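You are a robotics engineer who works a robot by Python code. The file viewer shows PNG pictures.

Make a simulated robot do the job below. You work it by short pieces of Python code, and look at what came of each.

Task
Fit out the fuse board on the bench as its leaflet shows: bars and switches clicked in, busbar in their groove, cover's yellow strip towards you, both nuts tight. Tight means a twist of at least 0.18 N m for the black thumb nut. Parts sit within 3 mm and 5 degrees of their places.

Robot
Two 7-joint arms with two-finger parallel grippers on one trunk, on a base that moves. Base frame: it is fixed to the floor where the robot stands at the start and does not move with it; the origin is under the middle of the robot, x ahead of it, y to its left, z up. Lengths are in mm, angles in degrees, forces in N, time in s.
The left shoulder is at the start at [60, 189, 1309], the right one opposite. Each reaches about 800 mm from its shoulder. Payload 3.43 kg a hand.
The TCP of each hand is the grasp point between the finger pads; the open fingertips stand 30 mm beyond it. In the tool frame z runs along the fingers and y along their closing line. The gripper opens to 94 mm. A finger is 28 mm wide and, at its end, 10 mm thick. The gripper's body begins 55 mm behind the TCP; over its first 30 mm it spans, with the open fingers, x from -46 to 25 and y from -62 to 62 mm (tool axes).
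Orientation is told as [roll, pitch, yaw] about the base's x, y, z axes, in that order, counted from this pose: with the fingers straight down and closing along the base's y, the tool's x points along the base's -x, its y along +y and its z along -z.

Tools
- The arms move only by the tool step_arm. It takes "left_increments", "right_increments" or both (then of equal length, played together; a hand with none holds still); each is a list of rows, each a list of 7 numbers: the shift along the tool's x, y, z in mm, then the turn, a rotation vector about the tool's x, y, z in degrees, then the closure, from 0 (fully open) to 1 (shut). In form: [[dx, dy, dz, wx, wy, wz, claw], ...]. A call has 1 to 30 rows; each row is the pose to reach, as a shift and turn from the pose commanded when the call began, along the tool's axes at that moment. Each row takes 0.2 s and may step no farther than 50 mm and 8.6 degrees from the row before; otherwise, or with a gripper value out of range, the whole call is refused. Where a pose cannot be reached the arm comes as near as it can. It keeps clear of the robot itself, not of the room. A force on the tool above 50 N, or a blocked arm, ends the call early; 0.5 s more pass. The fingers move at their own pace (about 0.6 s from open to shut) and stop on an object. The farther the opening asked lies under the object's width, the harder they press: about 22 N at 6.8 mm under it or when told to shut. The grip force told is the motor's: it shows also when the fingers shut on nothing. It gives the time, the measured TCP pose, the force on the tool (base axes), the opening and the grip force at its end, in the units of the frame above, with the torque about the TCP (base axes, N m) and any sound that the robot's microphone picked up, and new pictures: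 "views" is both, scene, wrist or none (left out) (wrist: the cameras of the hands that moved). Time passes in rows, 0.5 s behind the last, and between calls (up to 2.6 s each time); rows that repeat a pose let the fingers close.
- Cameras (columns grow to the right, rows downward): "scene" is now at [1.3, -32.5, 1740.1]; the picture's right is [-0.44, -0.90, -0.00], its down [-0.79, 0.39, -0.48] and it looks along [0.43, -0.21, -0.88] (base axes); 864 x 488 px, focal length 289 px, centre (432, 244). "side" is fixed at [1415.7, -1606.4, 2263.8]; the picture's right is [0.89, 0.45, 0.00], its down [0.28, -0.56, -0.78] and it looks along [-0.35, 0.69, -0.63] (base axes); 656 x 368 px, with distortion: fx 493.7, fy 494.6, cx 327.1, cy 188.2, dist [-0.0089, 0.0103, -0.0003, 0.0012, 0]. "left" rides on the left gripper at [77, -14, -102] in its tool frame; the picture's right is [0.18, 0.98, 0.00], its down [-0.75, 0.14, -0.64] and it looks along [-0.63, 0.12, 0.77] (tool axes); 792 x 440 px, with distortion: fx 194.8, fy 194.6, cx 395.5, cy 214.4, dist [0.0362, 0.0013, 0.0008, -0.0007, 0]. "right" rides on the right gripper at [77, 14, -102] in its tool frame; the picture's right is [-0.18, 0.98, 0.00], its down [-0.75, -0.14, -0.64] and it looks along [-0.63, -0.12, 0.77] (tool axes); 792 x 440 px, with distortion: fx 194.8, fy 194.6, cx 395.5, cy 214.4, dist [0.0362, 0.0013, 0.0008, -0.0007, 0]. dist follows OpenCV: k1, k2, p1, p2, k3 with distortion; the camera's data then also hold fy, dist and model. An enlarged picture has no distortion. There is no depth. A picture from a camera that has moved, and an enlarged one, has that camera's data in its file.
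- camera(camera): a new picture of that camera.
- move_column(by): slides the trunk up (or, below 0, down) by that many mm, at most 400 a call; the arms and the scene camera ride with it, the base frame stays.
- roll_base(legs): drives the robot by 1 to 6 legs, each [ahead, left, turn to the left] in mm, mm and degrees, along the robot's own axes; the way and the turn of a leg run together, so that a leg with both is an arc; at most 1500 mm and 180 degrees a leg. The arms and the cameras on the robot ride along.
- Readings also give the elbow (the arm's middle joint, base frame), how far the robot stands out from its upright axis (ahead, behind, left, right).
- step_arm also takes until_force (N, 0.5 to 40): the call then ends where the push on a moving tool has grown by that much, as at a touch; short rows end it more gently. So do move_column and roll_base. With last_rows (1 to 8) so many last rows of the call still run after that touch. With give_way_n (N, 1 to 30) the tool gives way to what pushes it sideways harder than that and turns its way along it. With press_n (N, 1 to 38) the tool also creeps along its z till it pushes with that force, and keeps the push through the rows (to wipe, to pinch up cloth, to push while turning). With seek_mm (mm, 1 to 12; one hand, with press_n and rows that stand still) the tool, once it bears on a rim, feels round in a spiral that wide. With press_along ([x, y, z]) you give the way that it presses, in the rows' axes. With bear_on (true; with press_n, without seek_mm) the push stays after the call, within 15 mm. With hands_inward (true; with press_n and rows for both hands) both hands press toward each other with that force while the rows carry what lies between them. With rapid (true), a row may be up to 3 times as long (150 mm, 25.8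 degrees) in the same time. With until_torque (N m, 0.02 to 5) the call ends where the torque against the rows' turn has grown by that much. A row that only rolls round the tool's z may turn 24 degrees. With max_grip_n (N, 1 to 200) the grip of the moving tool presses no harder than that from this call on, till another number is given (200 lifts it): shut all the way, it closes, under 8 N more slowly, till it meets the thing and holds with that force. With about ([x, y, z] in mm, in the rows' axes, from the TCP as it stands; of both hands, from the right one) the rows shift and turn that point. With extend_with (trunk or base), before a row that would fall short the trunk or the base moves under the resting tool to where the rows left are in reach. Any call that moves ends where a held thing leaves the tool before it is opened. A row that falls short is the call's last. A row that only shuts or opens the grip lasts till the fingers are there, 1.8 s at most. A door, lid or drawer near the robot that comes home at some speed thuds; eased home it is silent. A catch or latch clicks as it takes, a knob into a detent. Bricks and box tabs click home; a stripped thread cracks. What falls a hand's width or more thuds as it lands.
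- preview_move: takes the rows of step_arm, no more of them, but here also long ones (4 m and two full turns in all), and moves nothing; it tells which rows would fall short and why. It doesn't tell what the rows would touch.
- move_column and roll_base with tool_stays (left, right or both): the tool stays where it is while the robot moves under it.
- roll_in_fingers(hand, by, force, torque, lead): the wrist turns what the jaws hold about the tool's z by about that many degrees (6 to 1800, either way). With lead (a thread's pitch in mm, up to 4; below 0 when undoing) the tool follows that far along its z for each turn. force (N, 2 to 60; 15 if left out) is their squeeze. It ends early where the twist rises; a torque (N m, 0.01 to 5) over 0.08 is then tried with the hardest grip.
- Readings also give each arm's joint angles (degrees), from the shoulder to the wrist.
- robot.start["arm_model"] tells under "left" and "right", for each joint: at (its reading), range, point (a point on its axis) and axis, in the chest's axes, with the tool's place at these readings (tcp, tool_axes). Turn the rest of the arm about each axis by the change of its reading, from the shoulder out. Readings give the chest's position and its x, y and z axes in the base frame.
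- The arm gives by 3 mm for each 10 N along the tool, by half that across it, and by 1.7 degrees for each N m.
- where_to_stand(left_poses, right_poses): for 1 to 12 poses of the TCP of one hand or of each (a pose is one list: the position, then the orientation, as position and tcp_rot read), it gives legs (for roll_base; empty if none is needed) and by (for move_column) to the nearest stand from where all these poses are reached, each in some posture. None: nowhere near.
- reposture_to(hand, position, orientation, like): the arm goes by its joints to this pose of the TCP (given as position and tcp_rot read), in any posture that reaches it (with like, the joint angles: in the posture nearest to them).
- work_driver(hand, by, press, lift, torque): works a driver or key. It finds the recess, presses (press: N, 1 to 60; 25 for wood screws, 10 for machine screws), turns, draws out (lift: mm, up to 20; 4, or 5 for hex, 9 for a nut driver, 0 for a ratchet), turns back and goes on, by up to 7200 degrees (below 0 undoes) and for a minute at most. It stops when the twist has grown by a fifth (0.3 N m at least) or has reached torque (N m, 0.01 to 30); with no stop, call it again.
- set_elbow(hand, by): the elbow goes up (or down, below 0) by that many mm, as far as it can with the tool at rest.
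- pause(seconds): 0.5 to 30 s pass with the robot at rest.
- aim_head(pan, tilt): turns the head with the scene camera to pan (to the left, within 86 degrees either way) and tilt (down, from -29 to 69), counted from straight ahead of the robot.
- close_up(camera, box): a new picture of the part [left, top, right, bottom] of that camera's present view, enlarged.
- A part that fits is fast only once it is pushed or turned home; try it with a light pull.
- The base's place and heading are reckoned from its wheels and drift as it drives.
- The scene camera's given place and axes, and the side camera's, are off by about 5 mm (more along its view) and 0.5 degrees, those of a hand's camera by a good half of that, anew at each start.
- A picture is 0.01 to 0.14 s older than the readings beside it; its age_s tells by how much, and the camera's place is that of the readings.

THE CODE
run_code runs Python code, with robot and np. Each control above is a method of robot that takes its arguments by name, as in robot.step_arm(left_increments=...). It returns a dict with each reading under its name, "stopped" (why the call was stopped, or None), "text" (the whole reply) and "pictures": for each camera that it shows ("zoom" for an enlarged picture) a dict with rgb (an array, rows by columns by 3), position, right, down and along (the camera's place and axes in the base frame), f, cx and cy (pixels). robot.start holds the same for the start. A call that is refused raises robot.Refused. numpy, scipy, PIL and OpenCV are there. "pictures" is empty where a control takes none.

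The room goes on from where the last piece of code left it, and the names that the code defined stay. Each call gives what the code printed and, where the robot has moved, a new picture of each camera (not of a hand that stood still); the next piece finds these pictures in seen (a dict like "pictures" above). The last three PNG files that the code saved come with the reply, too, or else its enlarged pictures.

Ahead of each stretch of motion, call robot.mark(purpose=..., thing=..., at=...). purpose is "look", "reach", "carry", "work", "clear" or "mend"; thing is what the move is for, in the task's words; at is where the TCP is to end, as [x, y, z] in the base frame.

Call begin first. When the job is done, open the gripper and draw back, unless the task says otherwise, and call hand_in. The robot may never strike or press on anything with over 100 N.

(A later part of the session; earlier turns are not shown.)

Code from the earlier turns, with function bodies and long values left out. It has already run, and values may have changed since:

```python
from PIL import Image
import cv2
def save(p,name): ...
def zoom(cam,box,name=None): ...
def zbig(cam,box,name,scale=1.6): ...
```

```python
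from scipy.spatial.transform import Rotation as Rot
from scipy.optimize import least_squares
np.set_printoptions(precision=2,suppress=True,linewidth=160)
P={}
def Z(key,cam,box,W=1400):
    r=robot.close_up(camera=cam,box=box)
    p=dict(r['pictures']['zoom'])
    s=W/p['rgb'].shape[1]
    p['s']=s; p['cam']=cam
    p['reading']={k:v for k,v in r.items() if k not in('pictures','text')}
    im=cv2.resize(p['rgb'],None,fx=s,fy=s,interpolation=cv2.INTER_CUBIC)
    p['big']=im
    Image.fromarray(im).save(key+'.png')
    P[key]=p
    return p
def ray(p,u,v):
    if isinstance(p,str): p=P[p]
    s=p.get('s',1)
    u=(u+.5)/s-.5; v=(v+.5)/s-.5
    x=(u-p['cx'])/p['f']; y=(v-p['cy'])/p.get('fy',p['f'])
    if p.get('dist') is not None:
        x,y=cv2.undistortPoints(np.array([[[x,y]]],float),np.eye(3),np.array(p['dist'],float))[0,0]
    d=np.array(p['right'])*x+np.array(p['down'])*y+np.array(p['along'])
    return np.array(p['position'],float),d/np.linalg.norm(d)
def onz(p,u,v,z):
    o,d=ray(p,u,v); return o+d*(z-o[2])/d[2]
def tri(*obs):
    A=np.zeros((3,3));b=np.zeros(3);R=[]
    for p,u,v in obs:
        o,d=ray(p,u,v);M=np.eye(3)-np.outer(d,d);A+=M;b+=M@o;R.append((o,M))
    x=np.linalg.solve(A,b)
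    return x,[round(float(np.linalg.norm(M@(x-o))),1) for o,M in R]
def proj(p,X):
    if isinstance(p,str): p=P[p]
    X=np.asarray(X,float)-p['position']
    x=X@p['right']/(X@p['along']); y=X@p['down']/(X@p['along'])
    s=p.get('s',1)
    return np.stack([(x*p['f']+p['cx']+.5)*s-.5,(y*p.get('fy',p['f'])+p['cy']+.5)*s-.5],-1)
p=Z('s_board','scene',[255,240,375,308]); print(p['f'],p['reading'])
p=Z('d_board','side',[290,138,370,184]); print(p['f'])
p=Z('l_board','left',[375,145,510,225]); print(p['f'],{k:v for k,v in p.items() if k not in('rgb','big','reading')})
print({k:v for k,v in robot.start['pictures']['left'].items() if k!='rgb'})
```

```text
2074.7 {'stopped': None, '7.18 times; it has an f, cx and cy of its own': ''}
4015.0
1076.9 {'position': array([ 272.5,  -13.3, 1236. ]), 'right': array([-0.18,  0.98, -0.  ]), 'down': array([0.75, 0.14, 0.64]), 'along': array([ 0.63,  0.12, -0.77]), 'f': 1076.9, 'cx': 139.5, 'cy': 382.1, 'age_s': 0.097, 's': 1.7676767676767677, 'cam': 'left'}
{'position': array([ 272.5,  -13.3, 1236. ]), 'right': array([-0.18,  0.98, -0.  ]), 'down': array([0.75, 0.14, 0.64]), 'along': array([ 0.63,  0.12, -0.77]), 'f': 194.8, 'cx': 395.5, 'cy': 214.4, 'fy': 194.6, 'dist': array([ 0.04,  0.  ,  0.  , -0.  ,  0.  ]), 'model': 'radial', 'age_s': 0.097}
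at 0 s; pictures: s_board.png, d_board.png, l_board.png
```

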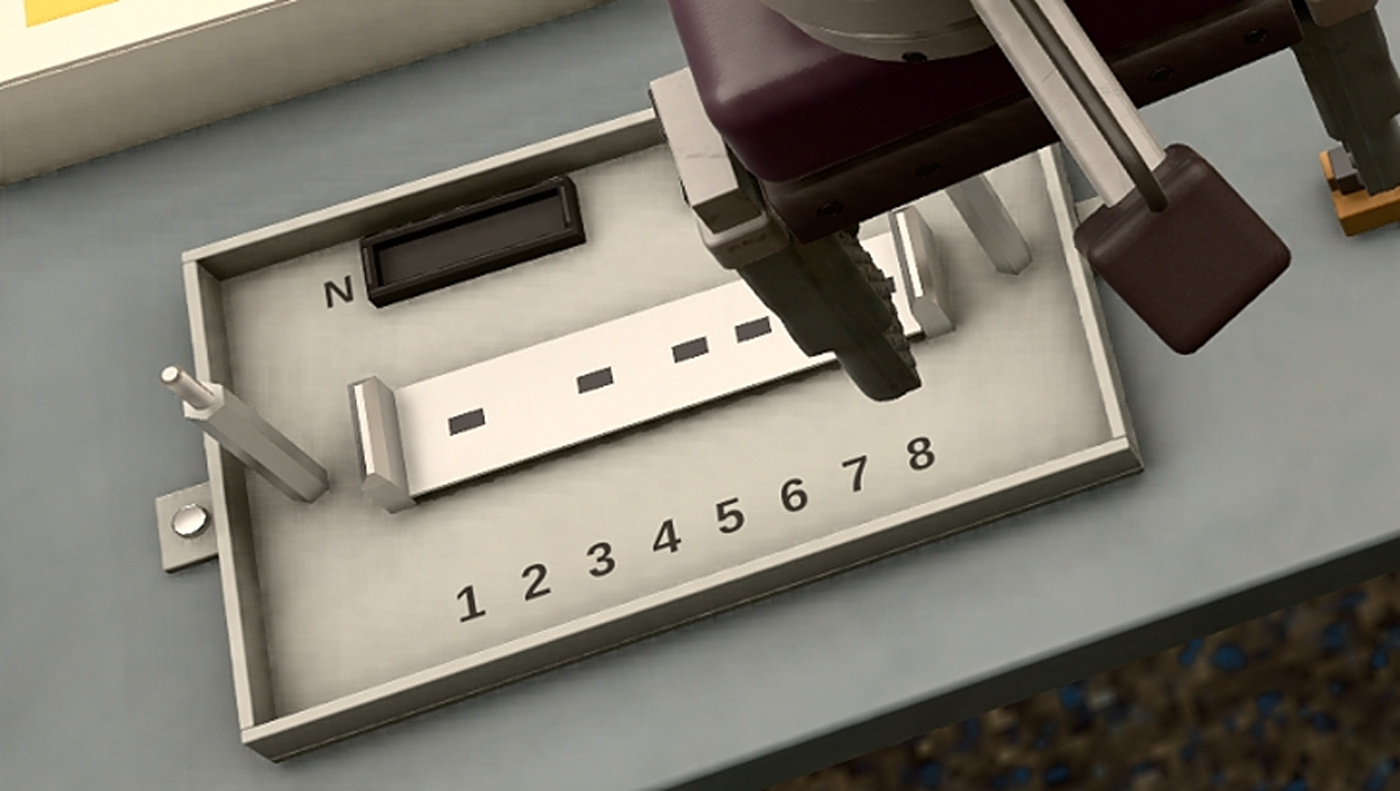

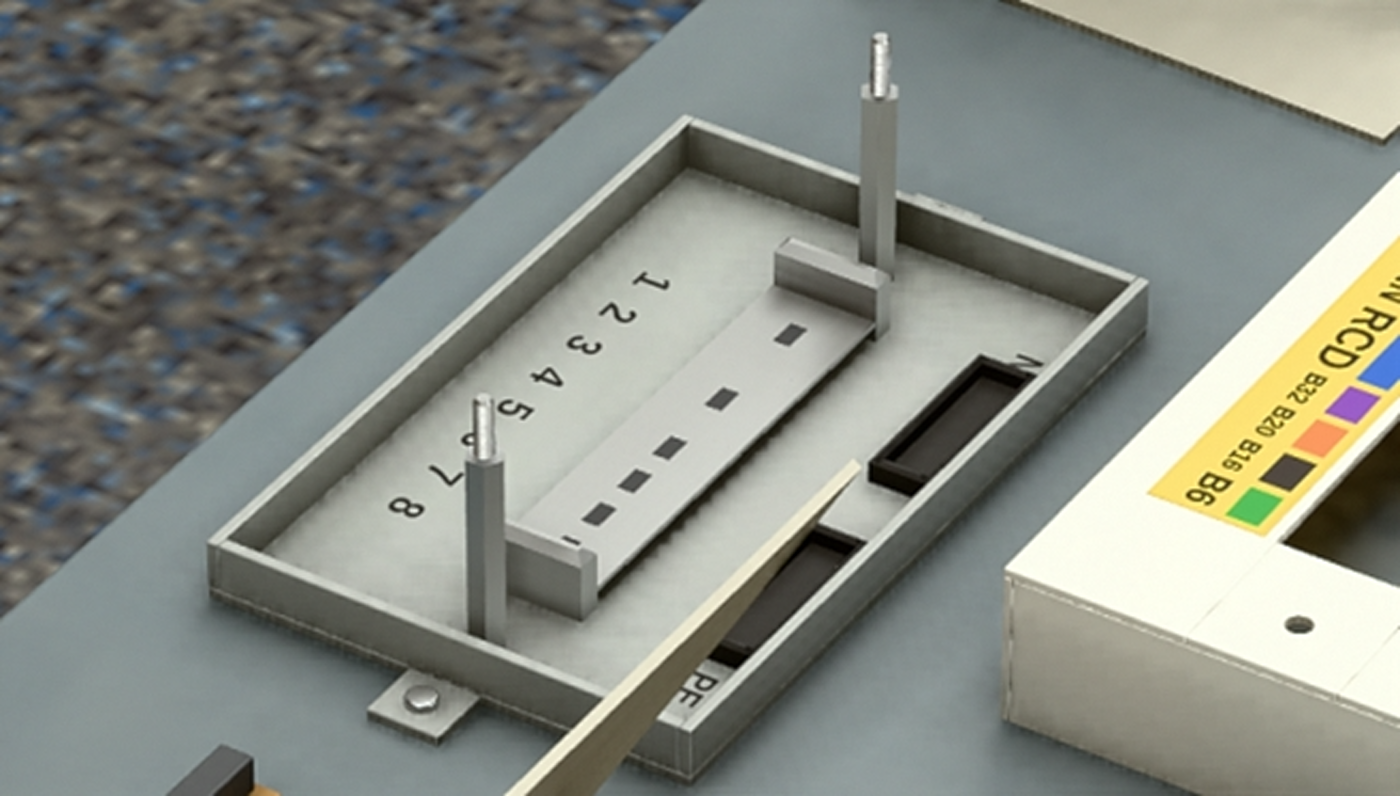

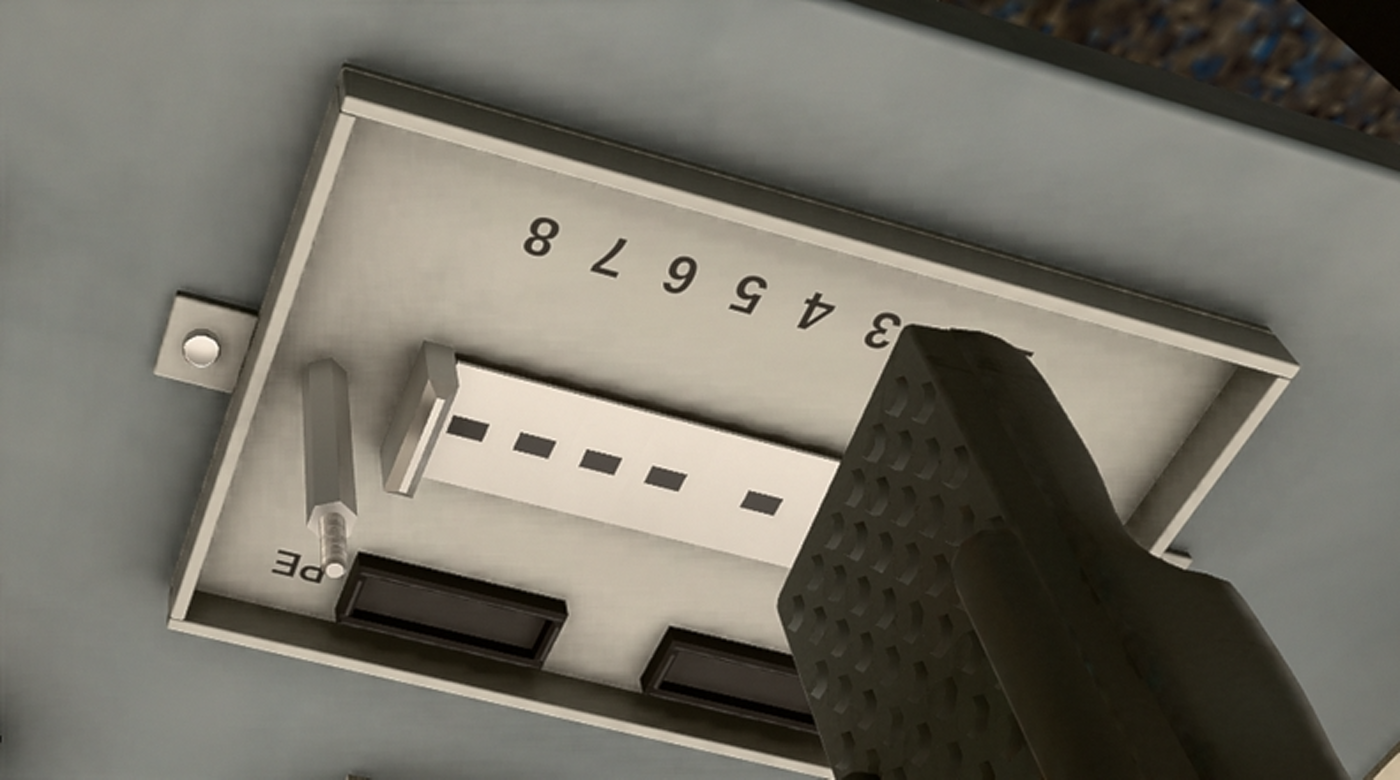

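```python
print('FL rim',tri(('s_board',242,743),('d_board',687,116),('l_board',1299,366)))
print('FR rim',tri(('s_board',1128,445),('d_board',208,544),('l_board',345,97)))
print('BL rim',tri(('s_board',182,253),('d_board',1148,281)))
print('BR rim',tri(('d_board',692,731),('l_board',168,629)))
print('mark2',tri(('s_board',595,379),('d_board',721,399),('l_board',761,503)))
print('mark3',tri(('s_board',689.5,349),('d_board',669,448),('l_board',665.5,479)))
print('8',tri(('s_board',921,453),('d_board',406,506),('l_board',541,236)))
print('postL',tri(('s_board',170,375),('d_board',880,37)))
print('postR',tri(('l_board',335,569),('d_board',483,399)))
print('FR bot',tri(('s_board',1143,468),('d_board',210,599),('l_board',344,63)))
Z('r_board','right',[620,150,792,240]);Z('r_parts','right',[345,175,485,255]);Z('l_parts','left',[0,30,270,180])
```

```text
FL rim (array([470.12, 294.03, 829.99]), [4.2, 5.6, 9.4])
FR rim (array([444.47,  44.91, 832.44]), [4.2, 4.1, 8.2])
BL rim (array([630.05, 279.03, 835.5 ]), [0.1, 0.1])
BR rim (array([601.22,  29.45, 829.48]), [6.3, 6.3])
mark2 (array([538.05, 179.78, 823.15]), [4.5, 4.7, 9.0])
mark3 (array([535.16, 152.16, 823.23]), [4.5, 4.5, 8.8])
8 (array([476.38, 101.58, 817.48]), [4.1, 4.7, 8.7])
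postL (array([548.4 , 266.6 , 902.62]), [0.5, 0.5])
postR (array([523.78,  57.3 , 897.02]), [6.4, 6.4])
FR bot (array([444.54,  45.07, 813.47]), [4.4, 3.8, 8.2])
at 0 s; pictures: r_board.png, r_parts.png, l_parts.png
```

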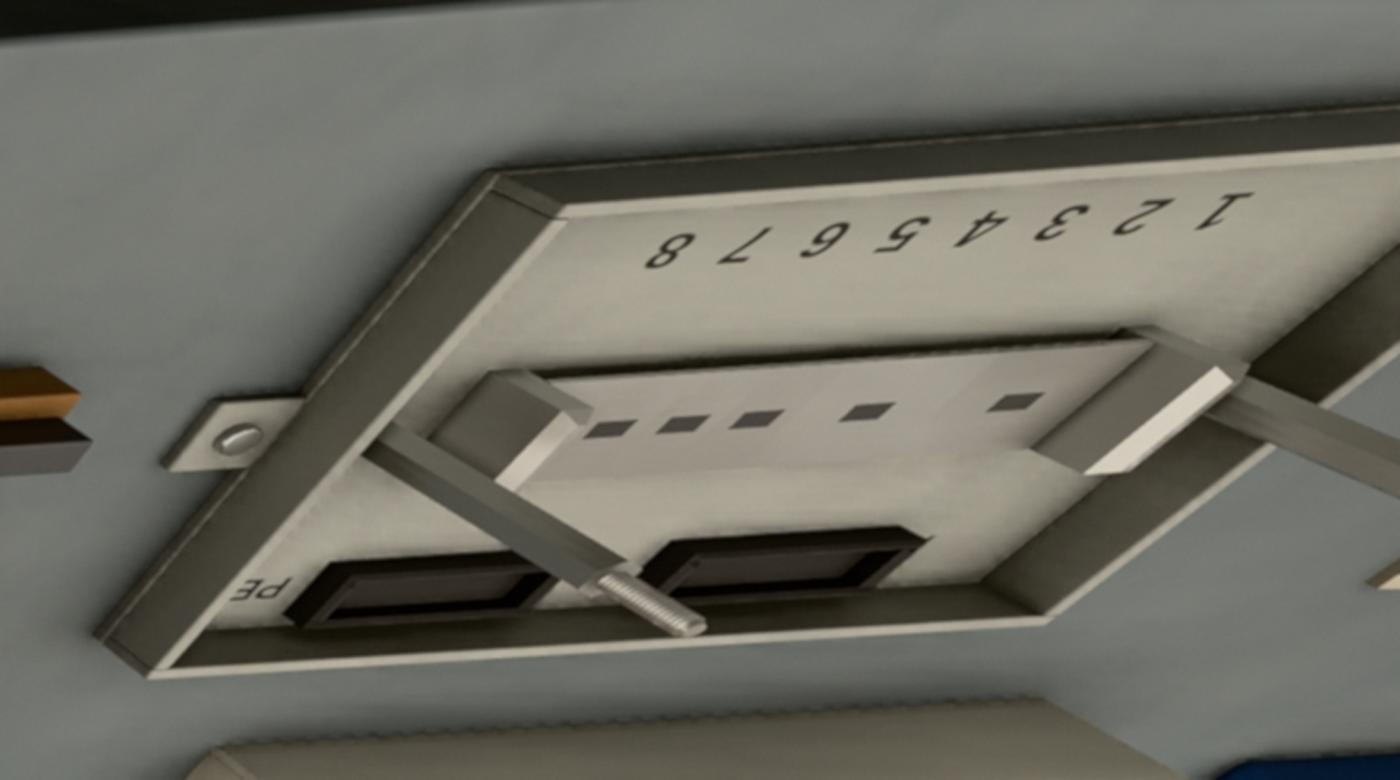

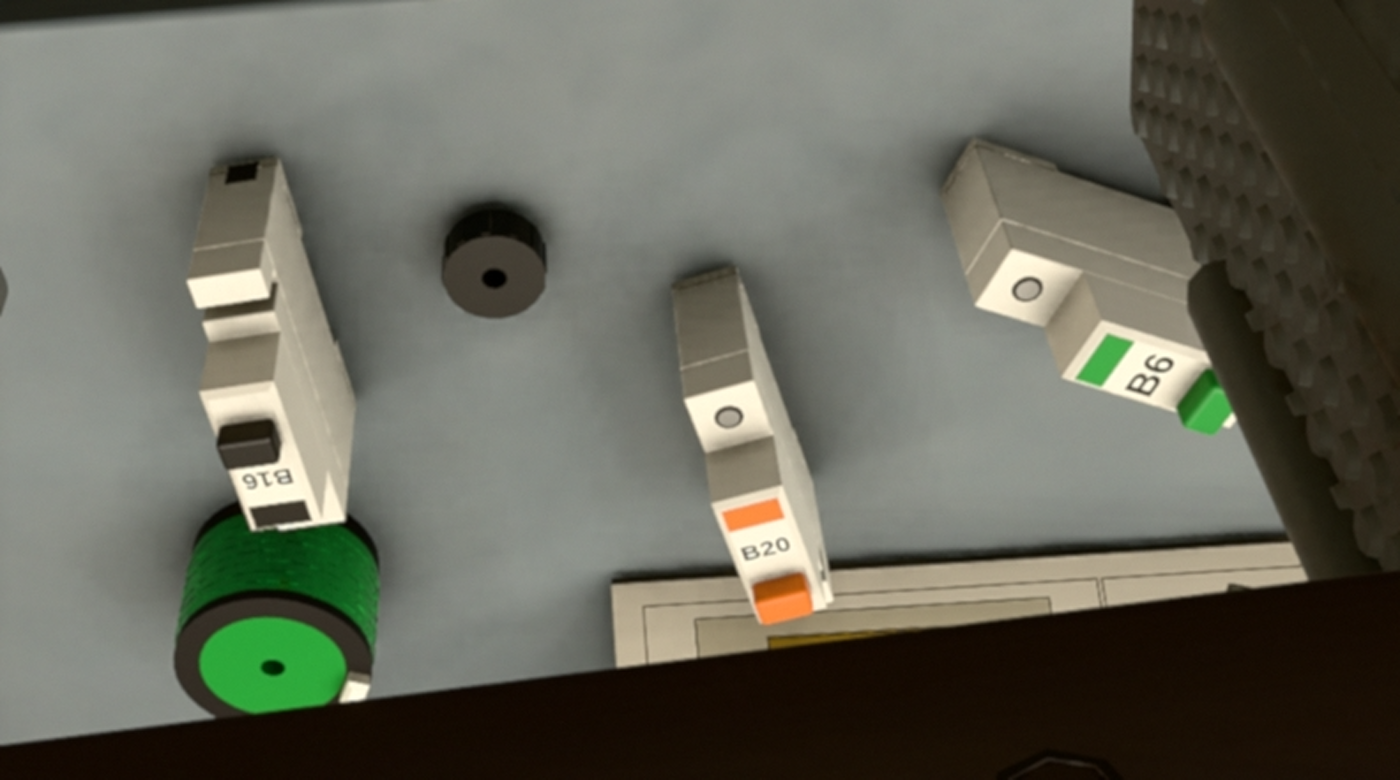

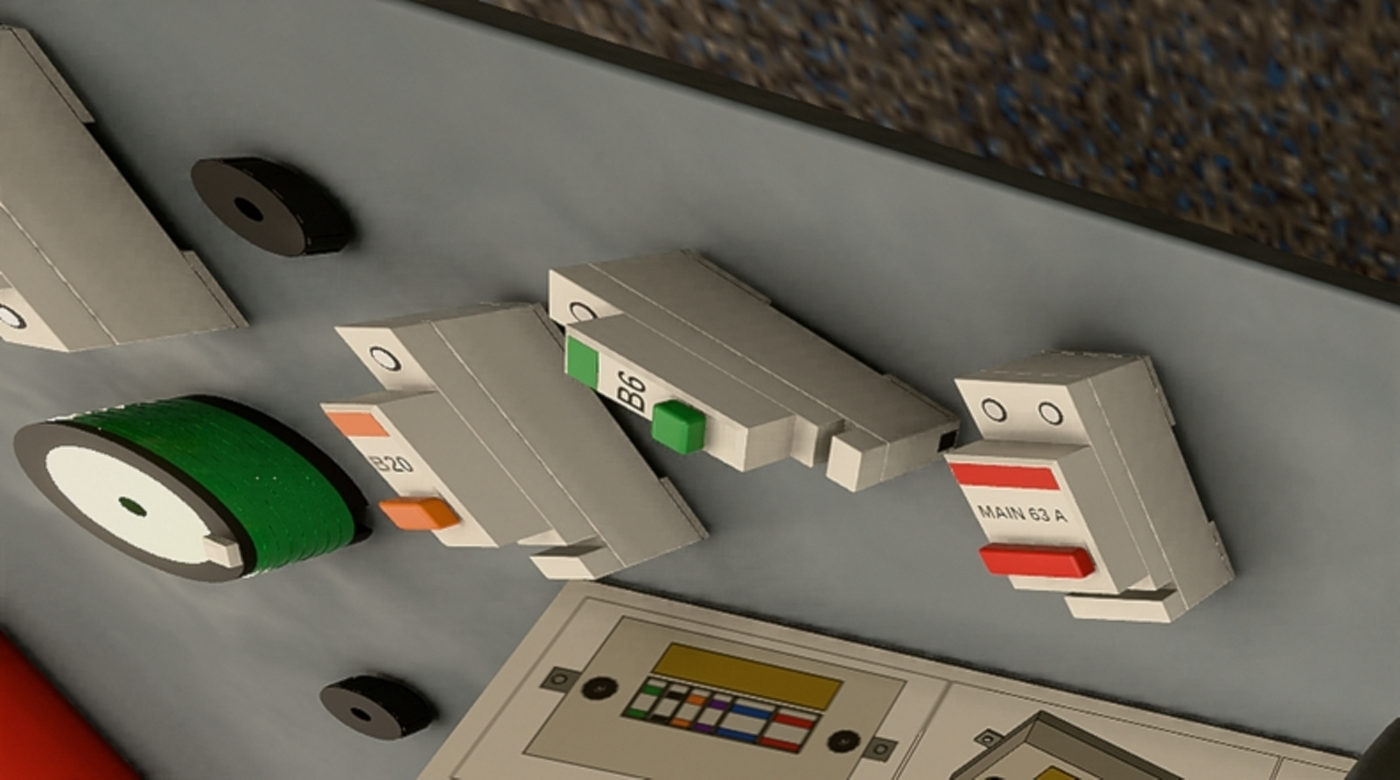

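```python
Z('s_parts','scene',[420,190,530,253]);Z('d_parts','side',[190,198,300,262]);Z('d_parts2','side',[215,238,340,308])
```

```text
at 0 s; pictures: s_parts.png, d_parts.png, d_parts2.png
```

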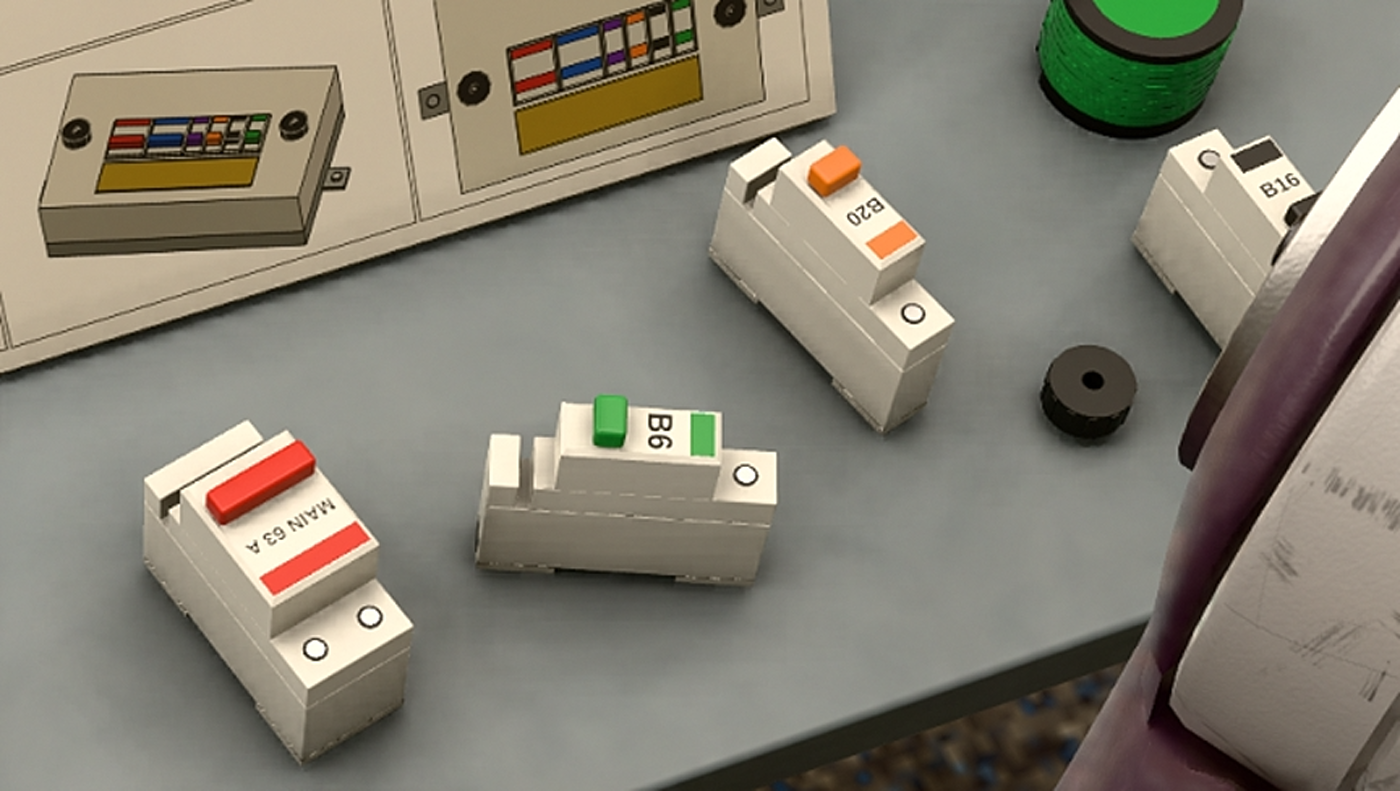

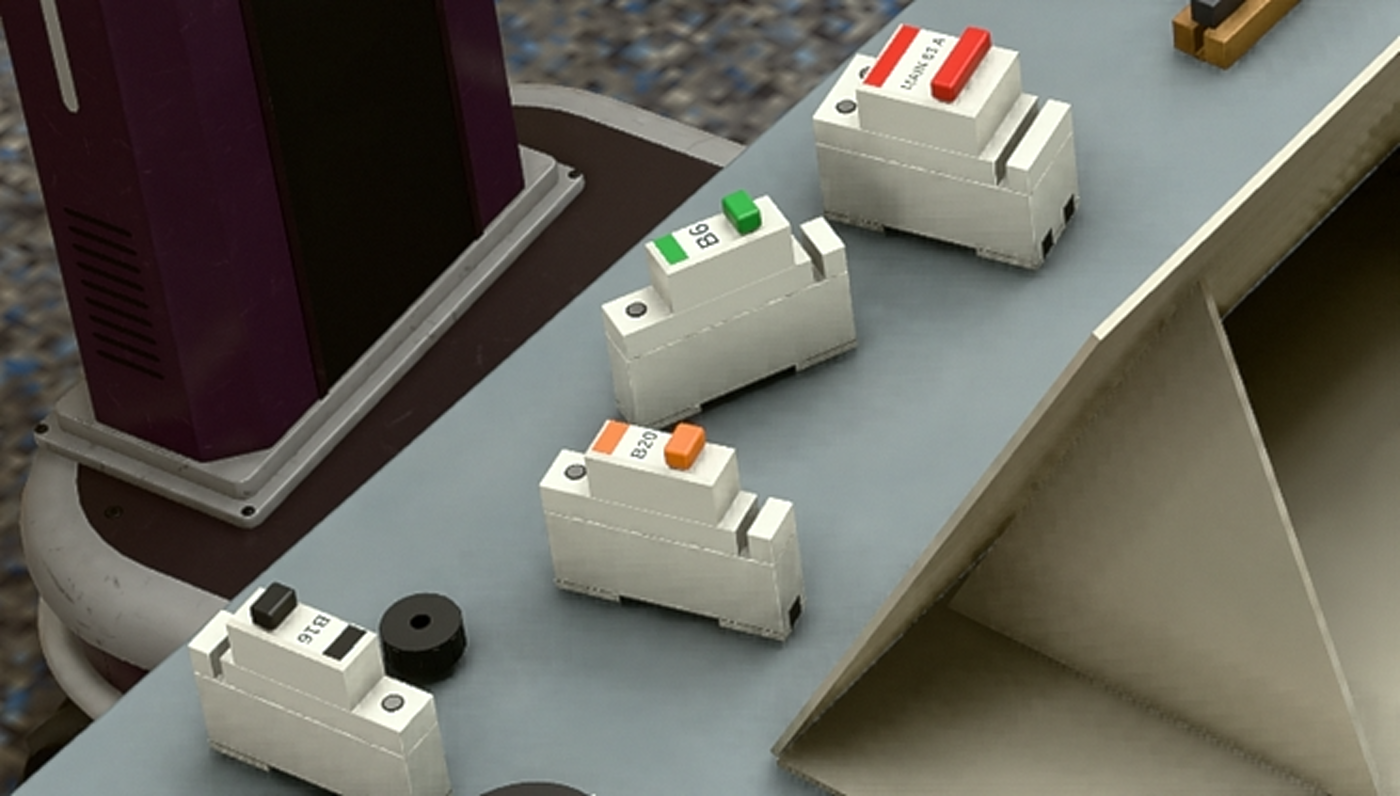

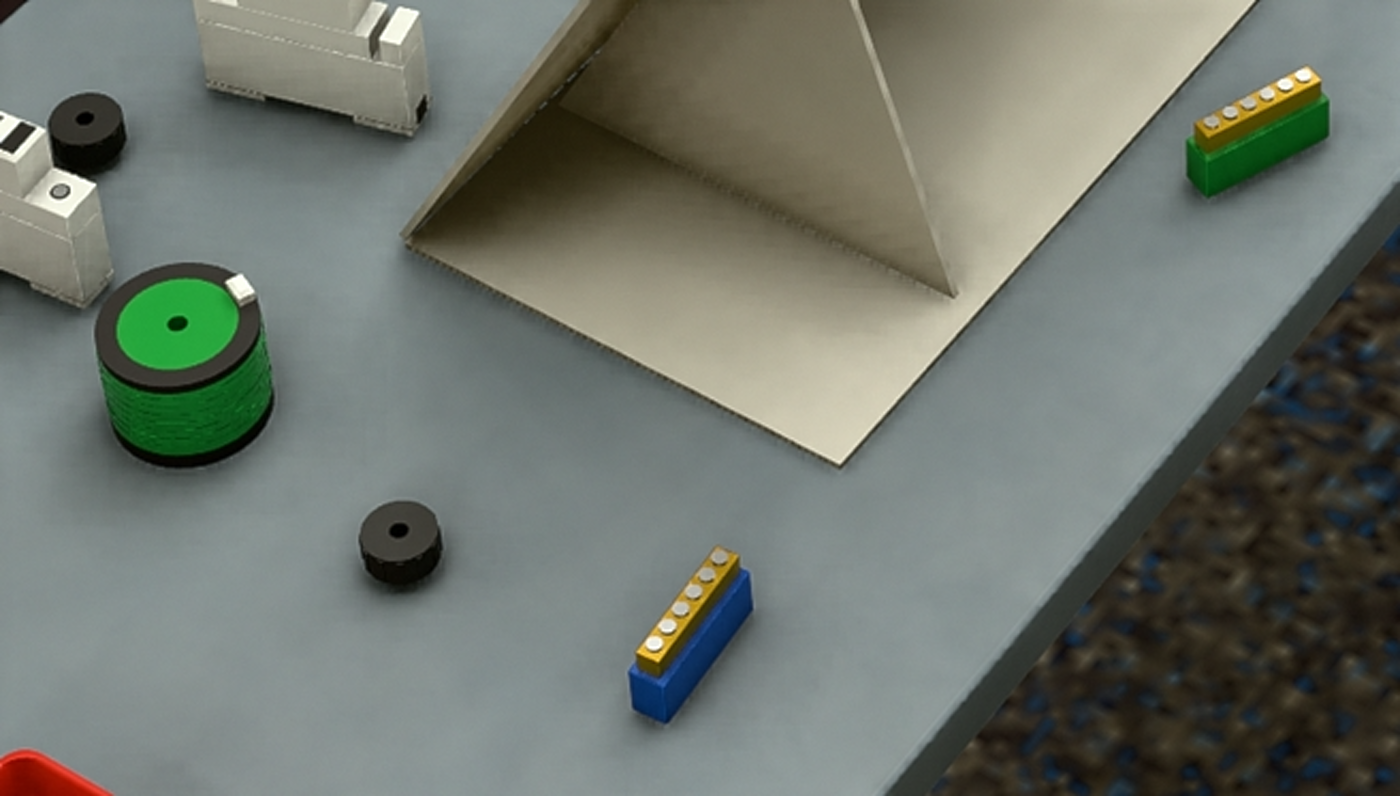

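```python
Z('s_parts2','scene',[450,140,560,204]);Z('s_cover','scene',[235,180,375,260]);Z('d_cover','side',[310,143,425,210])
```

```text
at 0 s; pictures: s_parts2.png, s_cover.png, d_cover.png
```

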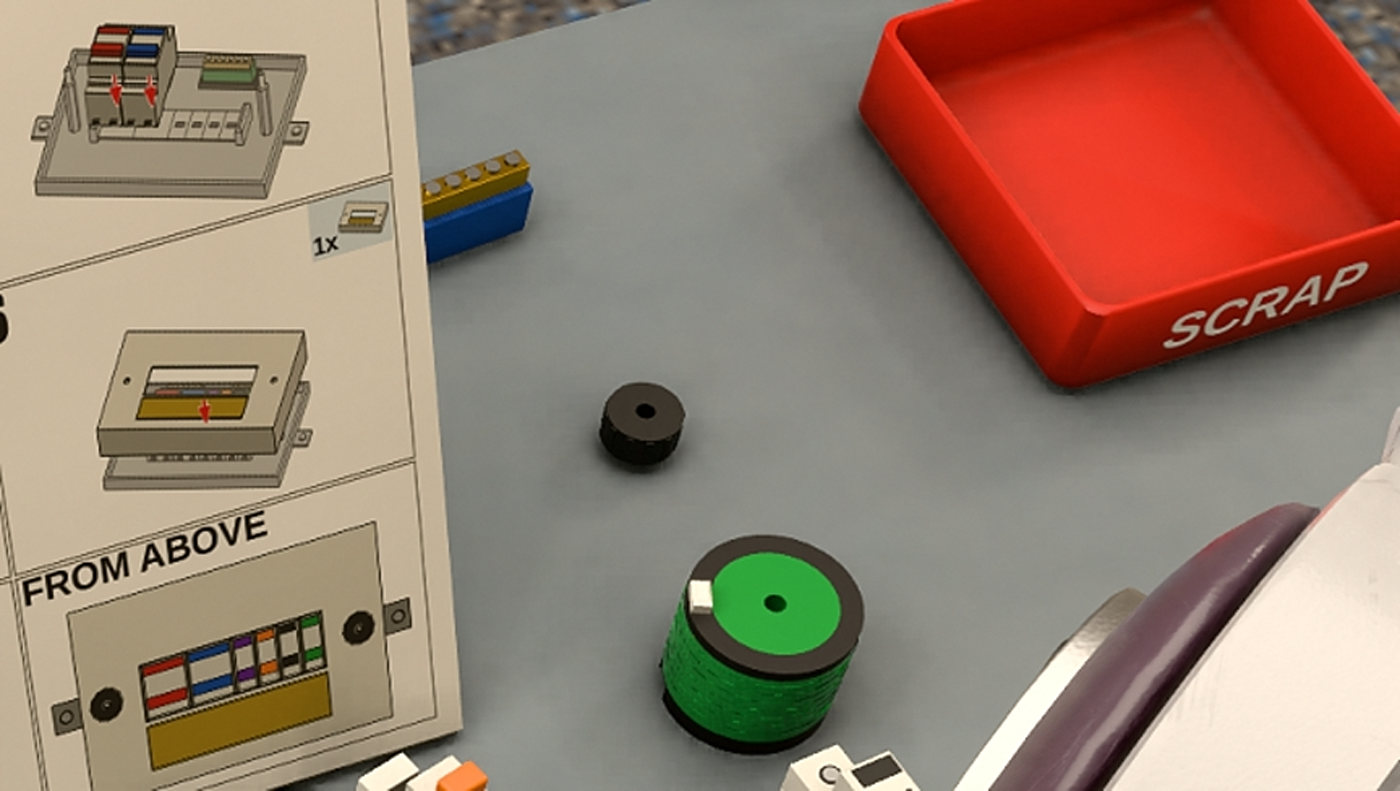

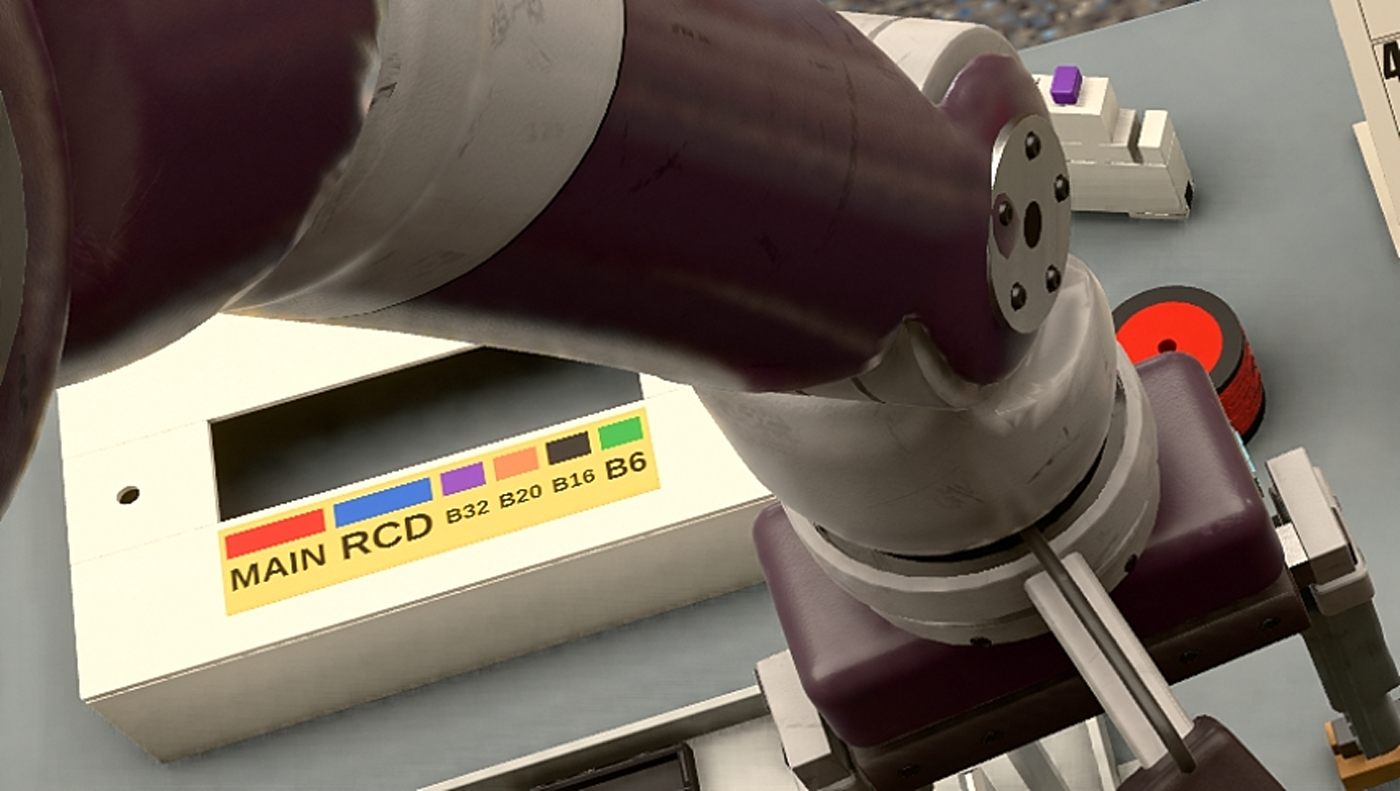

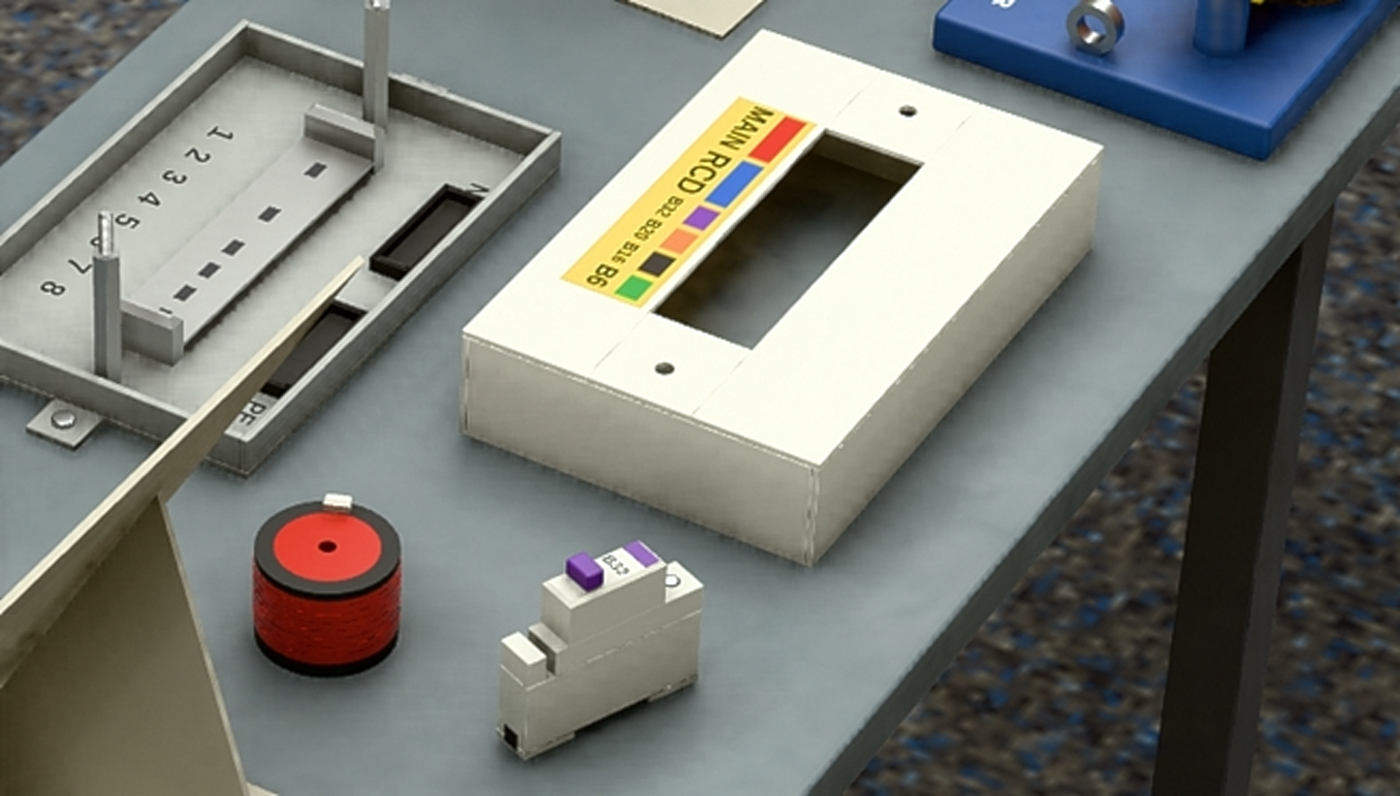

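```python
OBS={}
def ob(name,*o): OBS.setdefault(name,[]).extend(o)
ob('rimFL',('s_board',242,743),('d_board',687,116),('l_board',1299,366))
ob('rimFR',('s_board',1128,445),('d_board',208,544),('l_board',345,97),('r_board',565,205))
ob('rimBL',('s_board',182,253),('d_board',1148,281),('r_board',1046,624))
ob('rimBR',('d_board',692,731),('l_board',168,629),('r_board',148,679))
ob('m1',('s_board',466.5,421.5),('d_board',790,335),('r_board',1015,402))
ob('m2',('s_board',595,379),('d_board',721,399),('l_board',761,503),('r_board',866,412))
ob('m3',('s_board',689.5,349),('d_board',669,448),('l_board',665.5,479),('r_board',757,419.5))
ob('m4',('s_board',753,328),('d_board',634,481),('l_board',600,462),('r_board',683,424))
ob('m5',('d_board',598,515),('l_board',534.5,445.5),('r_board',610,429.5))
ob('n8',('s_board',921,453),('d_board',406,506),('l_board',541,236),('r_board',670,250))
ob('n5',('s_board',730,515),('d_board',515,410),('l_board',748,294),('r_board',903,235))
ob('postL',('s_board',170,375),('d_board',880,37))
ob('postR',('l_board',335,569),('d_board',483,399),('r_board',688,627))
ob('botFR',('s_board',1143,468),('d_board',210,599),('l_board',344,63),('r_board',488,169))
ob('earR',('d_board',422,697),('l_board',201,350),('r_board',241,440))
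ob('nut1',('s_parts',1092,380),('d_parts',420,621),('l_parts',248,209),('r_parts',494,278))
ob('nut2',('s_parts2',645,411),('d_parts2',399,530),('l_parts',360,713))
ob('gspool',('s_parts2',775,603),('d_parts2',177,323),('l_parts',132,505),('r_parts',272,667))
ob('or_scr',('s_parts',912.5,313.5),('d_parts',574.5,471.5),('l_parts',384,358),('r_parts',728.5,417))
ob('gr_scr',('s_parts',745.5,475),('d_parts',636,310),('r_parts',1027,289))
ob('bk_scr',('s_parts',1209,159),('d_parts',392,703),('l_parts',9,316))
ob('red_scr1',('s_parts',369.5,616.5),('d_parts',845,106.5),('l_parts',993,410))
ob('red_scr2',('s_parts',315,649),('l_parts',1050.5,413))
ob('or_str',('s_parts',891,240.5),('d_parts',610,437),('l_parts',358,424),('r_parts',753,514.5))
ob('gr_str',('s_parts',702.5,434.5),('d_parts',670,249),('l_parts',582,361),('r_parts',1104.5,360))
ob('bk_str',('s_parts',1256,156),('d_parts',345,642),('r_parts',280,514))
ob('red_str',('s_parts',314,558),('d_parts',891,56),('l_parts',1005,476))
ob('blue1',('s_parts2',511,159),('d_parts2',654,644))
ob('blue5',('s_parts2',431,188),('d_parts2',706.5,574.5))
ob('covHL',('s_cover',128,494.5),('d_cover',907.5,110.5))
ob('covFL',('s_cover',81,699),('d_cover',762,29))
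ob('covWBL',('s_cover',207,420),('d_cover',925,164))
ob('covgreen',('s_cover',620.5,433),('d_cover',633,289))
ob('rspool',('s_cover',1166,346),('d_cover',327,546.5))
ZG={'rim':['rimFL','rimFR','rimBL','rimBR'],'rail':['m1','m2','m3','m4','m5'],'fl':['n8','n5'],'post':['postL','postR'],'nut':['nut1','nut2'],
 'scr':['or_scr','gr_scr','bk_scr','red_scr1','red_scr2'],'str':['or_str','gr_str','bk_str','red_str'],'bar':['blue1','blue5'],'cov':['covHL','covFL','covWBL','covgreen']}
CAMS=['scene','side','left','right']
CE={c:np.zeros(6) for c in CAMS}
ST={0:np.zeros(3)}; stand=0
for p in P.values(): p.setdefault('stand',0)
PT={}
def campose(p,ce=None,st=None):
    ce=CE[p['cam']] if ce is None else ce
    R=np.stack([p['right'],p['down'],p['along']],1).astype(float)
    if '_R' not in p:
        U,_,Vt=np.linalg.svd(R); p['_R']=U@Vt
    R=p['_R']
    o=np.array(p['position'],float)+R@ce[:3]
    R=R@Rot.from_rotvec(np.radians(ce[3:6])).as_matrix()
    if p['cam']!='side':
        s=ST[p['stand']] if st is None else st
        if np.any(s):
            c,sn=np.cos(np.radians(s[2])),np.sin(np.radians(s[2]))
            Rz=np.array([[c,-sn,0],[sn,c,0],[0,0,1]])
            o=Rz@o+[s[0],s[1],0];R=Rz@R
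    return o,R
def pix2n(p,u,v):
    s=p.get('s',1)
    u=(u+.5)/s-.5; v=(v+.5)/s-.5
    x=(u-p['cx'])/p['f']; y=(v-p['cy'])/p.get('fy',p['f'])
    if p.get('dist') is not None:
        x,y=cv2.undistortPoints(np.array([[[x,y]]],float),np.eye(3),np.array(p['dist'],float))[0,0]
    d=np.array([x,y,1.]);return d/np.linalg.norm(d)
def ray(p,u,v):
    if isinstance(p,str): p=P[p]
    o,R=campose(p); return o,R@pix2n(p,u,v)
def proj(p,X):
    if isinstance(p,str): p=P[p]
    o,R=campose(p)
    Xc=(np.asarray(X,float)-o)@R
    x=Xc[...,0]/Xc[...,2]; y=Xc[...,1]/Xc[...,2]
    if p.get('dist') is not None:
        k1,k2,p1,p2,k3=p['dist']; r2=x*x+y*y; k=1+k1*r2+k2*r2*r2
        x,y=x*k+2*p1*x*y+p2*(r2+2*x*x), y*k+p1*(r2+2*y*y)+2*p2*x*y
    s=p.get('s',1)
    return np.stack([(x*p['f']+p['cx']+.5)*s-.5,(y*p.get('fy',p['f'])+p['cy']+.5)*s-.5],-1)
def BA(verbose=True):
    names=[n for n in OBS if len(OBS[n])>=2]
    X0=[PT.get(n,tri(*OBS[n])[0]) for n in names]
    sts=[s for s in ST if s!=0]
    x0=np.concatenate([CE[c] for c in CAMS]+[ST[s] for s in sts]+X0)
    o1=24+3*len(sts)
    pics=sorted({o[0] for n in names for o in OBS[n]})
    D={k:[] for k in pics}
    for i,n in enumerate(names):
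        for k,u,v in OBS[n]: D[k].append((i,pix2n(P[k],u,v)))
    D={k:(np.array([a for a,b in v]),np.array([b for a,b in v])) for k,v in D.items()}
    sig={'scene':0.0005,'side':0.00025,'left':0.0008,'right':0.0008}
    def f(x,rep=False):
        ce={c:x[6*i:6*i+6] for i,c in enumerate(CAMS)}
        st={0:np.zeros(3)};st.update({s:x[24+3*i:27+3*i] for i,s in enumerate(sts)})
        X=x[o1:].reshape(-1,3);r=[]
        for k in pics:
            p=P[k];o,R=campose(p,ce[p['cam']],st[p['stand']])
            idx,d=D[k];Xc=(X[idx]-o)@R;L=np.linalg.norm(Xc,axis=1,keepdims=True)
            e=(Xc/L-d)
            r.append((e/np.hypot(sig[p['cam']],0.12/L)).ravel())
            if rep: print(k,{names[i]:round(float(np.linalg.norm(e[j])*L[j,0]),1) for j,i in enumerate(idx)})
        for c in CAMS:
            k=1 if c in('scene','side') else .55
            r.append(ce[c]/(k*np.array([3,3,5,.3,.3,.3])))
        for s in sts: r.append(st[s]/[30,30,3])
        for g,ns in ZG.items():
            z=np.array([X[names.index(n),2] for n in ns if n in names])
            if len(z)>1: r.append((z-z.mean())/.2)
        return np.concatenate(r)
    res=least_squares(f,x0,loss='soft_l1',f_scale=2)
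    x=res.x
    for i,c in enumerate(CAMS): CE[c]=x[6*i:6*i+6]
    for i,s in enumerate(sts): ST[s]=x[24+3*i:27+3*i]
    for n,X in zip(names,x[o1:].reshape(-1,3)): PT[n]=X
    sd=np.sqrt(np.diag(np.linalg.inv(res.jac.T@res.jac)))
    if verbose: f(x,True)
    for i,c in enumerate(CAMS): print(c,CE[c],'sd',sd[6*i:6*i+6])
    print(ST,'cost',res.cost,'pt sd',sd[o1:o1+3])
BA()
for n in PT: print(n,PT[n])
```

```text
d_board {'rimFL': 0.5, 'rimFR': 0.2, 'rimBL': 0.1, 'rimBR': 0.1, 'm1': 0.1, 'm2': 0.1, 'm3': 0.2, 'm4': 0.1, 'm5': 0.3, 'n8': 0.4, 'n5': 0.2, 'postL': 0.3, 'postR': 0.3, 'botFR': 0.6, 'earR': 0.2}
d_cover {'covHL': 0.2, 'covFL': 0.1, 'covWBL': 0.4, 'covgreen': 0.3, 'rspool': 0.2}
d_parts {'nut1': 0.2, 'or_scr': 0.1, 'gr_scr': 0.1, 'bk_scr': 0.2, 'red_scr1': 0.2, 'or_str': 0.1, 'gr_str': 0.1, 'bk_str': 0.2, 'red_str': 0.1}
d_parts2 {'nut2': 0.2, 'gspool': 0.1, 'blue1': 0.0, 'blue5': 0.0}
l_board {'rimFL': 0.3, 'rimFR': 0.1, 'rimBR': 0.2, 'm2': 0.1, 'm3': 0.1, 'm4': 0.0, 'm5': 0.1, 'n8': 0.0, 'n5': 0.1, 'postR': 0.1, 'botFR': 0.3, 'earR': 0.1}
l_parts {'nut1': 0.1, 'nut2': 0.4, 'gspool': 0.2, 'or_scr': 0.1, 'bk_scr': 0.3, 'red_scr1': 0.2, 'red_scr2': 0.1, 'or_str': 0.2, 'gr_str': 0.2, 'red_str': 0.1}
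r_board {'rimFR': 0.2, 'rimBL': 0.3, 'rimBR': 0.4, 'm1': 0.2, 'm2': 0.2, 'm3': 0.1, 'm4': 0.1, 'm5': 0.1, 'n8': 0.1, 'n5': 0.1, 'postR': 0.7, 'botFR': 0.4, 'earR': 0.3}
r_parts {'nut1': 0.1, 'gspool': 0.0, 'or_scr': 0.0, 'gr_scr': 0.0, 'or_str': 0.1, 'gr_str': 0.1, 'bk_str': 0.0}
s_board {'rimFL': 0.2, 'rimFR': 0.2, 'rimBL': 0.1, 'm1': 0.2, 'm2': 0.0, 'm3': 0.1, 'm4': 0.1, 'n8': 0.1, 'n5': 0.1, 'postL': 0.1, 'botFR': 0.5}
s_cover {'covHL': 0.1, 'covFL': 0.1, 'covWBL': 0.2, 'covgreen': 0.3, 'rspool': 0.2}
s_parts {'nut1': 0.1, 'or_scr': 0.0, 'gr_scr': 0.1, 'bk_scr': 0.1, 'red_scr1': 0.2, 'red_scr2': 0.1, 'or_str': 0.2, 'gr_str': 0.1, 'bk_str': 0.2, 'red_str': 0.1}
s_parts2 {'nut2': 0.1, 'gspool': 0.2, 'blue1': 0.1, 'blue5': 0.1}
scene [ 2.77  0.55  4.58 -0.28  0.36 -0.2 ] sd [1.94 2.18 2.24 0.13 0.1  0.08]
side [-0.45  0.5  -1.18 -0.3  -0.15  0.03] sd [2.67 2.6  4.39 0.07 0.08 0.11]
left [ 0.64  0.02  2.05 -0.   -0.12 -0.02] sd [1.37 1.28 1.98 0.12 0.09 0.07]
right [ 0.24  0.61 -2.57 -0.06  0.12  0.02] sd [1.26 1.31 2.08 0.13 0.1  0.08]
{0: array([0., 0., 0.])} cost 10.949445116454056 pt sd [1.97 2.14 2.27]
rimFL [467.69 289.23 821.13]
rimFR [443.03  40.56 821.15]
rimBL [626.03 273.21 821.19]
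rimBR [601.84  25.34 821.22]
m1 [539.88 212.5  813.34]
m2 [536.27 175.36 813.36]
m3 [533.5  147.76 813.36]
m4 [531.64 129.09 813.36]
m5 [529.8  110.6  813.36]
n8 [474.96  97.43 806.24]
n5 [480.92 152.95 806.2 ]
postL [544.49 260.87 888.76]
postR [524.19  53.43 888.72]
botFR [443.02  40.84 802.05]
earR [520.87  20.57 807.87]
nut1 [ 410.1  -558.31  817.96]
nut2 [ 616.76 -666.31  817.89]
gspool [ 513.47 -641.82  843.87]
or_scr [ 438.14 -504.97  851.32]
gr_scr [ 412.01 -432.42  851.3 ]
bk_scr [ 446.36 -615.    851.27]
red_scr1 [ 418.43 -314.34  851.35]
red_scr2 [ 416.01 -295.76  851.31]
or_str [ 452.94 -502.41  871.2 ]
gr_str [ 419.48 -419.4   871.23]
bk_str [ 431.28 -614.81  871.22]
red_str [ 432.1  -302.92  871.23]
blue1 [ 724.88 -677.62  831.54]
blue5 [ 725.31 -645.48  831.54]
covHL [765.77 310.58 853.47]
covFL [688.27 339.27 853.45]
covWBL [785.92 279.15 853.42]
covgreen [713.54 146.01 853.49]
rspool [669.94 -44.12 843.87]
at 0 s; pictures: none, as the robot has not moved
```

```python
ZT=802.0
print('green bar',onz('d_parts2',1211.5,121.5,831.5),onz('d_parts2',1303,75.5,831.5))
print('blue bar',onz('d_parts2',654,644,831.5),onz('d_parts2',719,557,831.5))
print('leaflet base',onz('d_parts2',403,243,ZT),onz('d_parts2',840,466,ZT))
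Z('d_rcd','side',[385,70,475,160]);Z('d_robot','side',[120,0,330,270]);Z('d_leaf','side',[230,60,450,290])
```

```text
green bar [ 780.2  -388.85  831.5 ] [ 799.28 -353.76  831.5 ]
blue bar [ 724.84 -677.62  831.5 ] [ 725.15 -637.37  831.5 ]
leaflet base [ 536.81 -545.97  802.  ] [ 727.47 -564.91  802.  ]
at 0 s; pictures: d_rcd.png, d_robot.png, d_leaf.png
```

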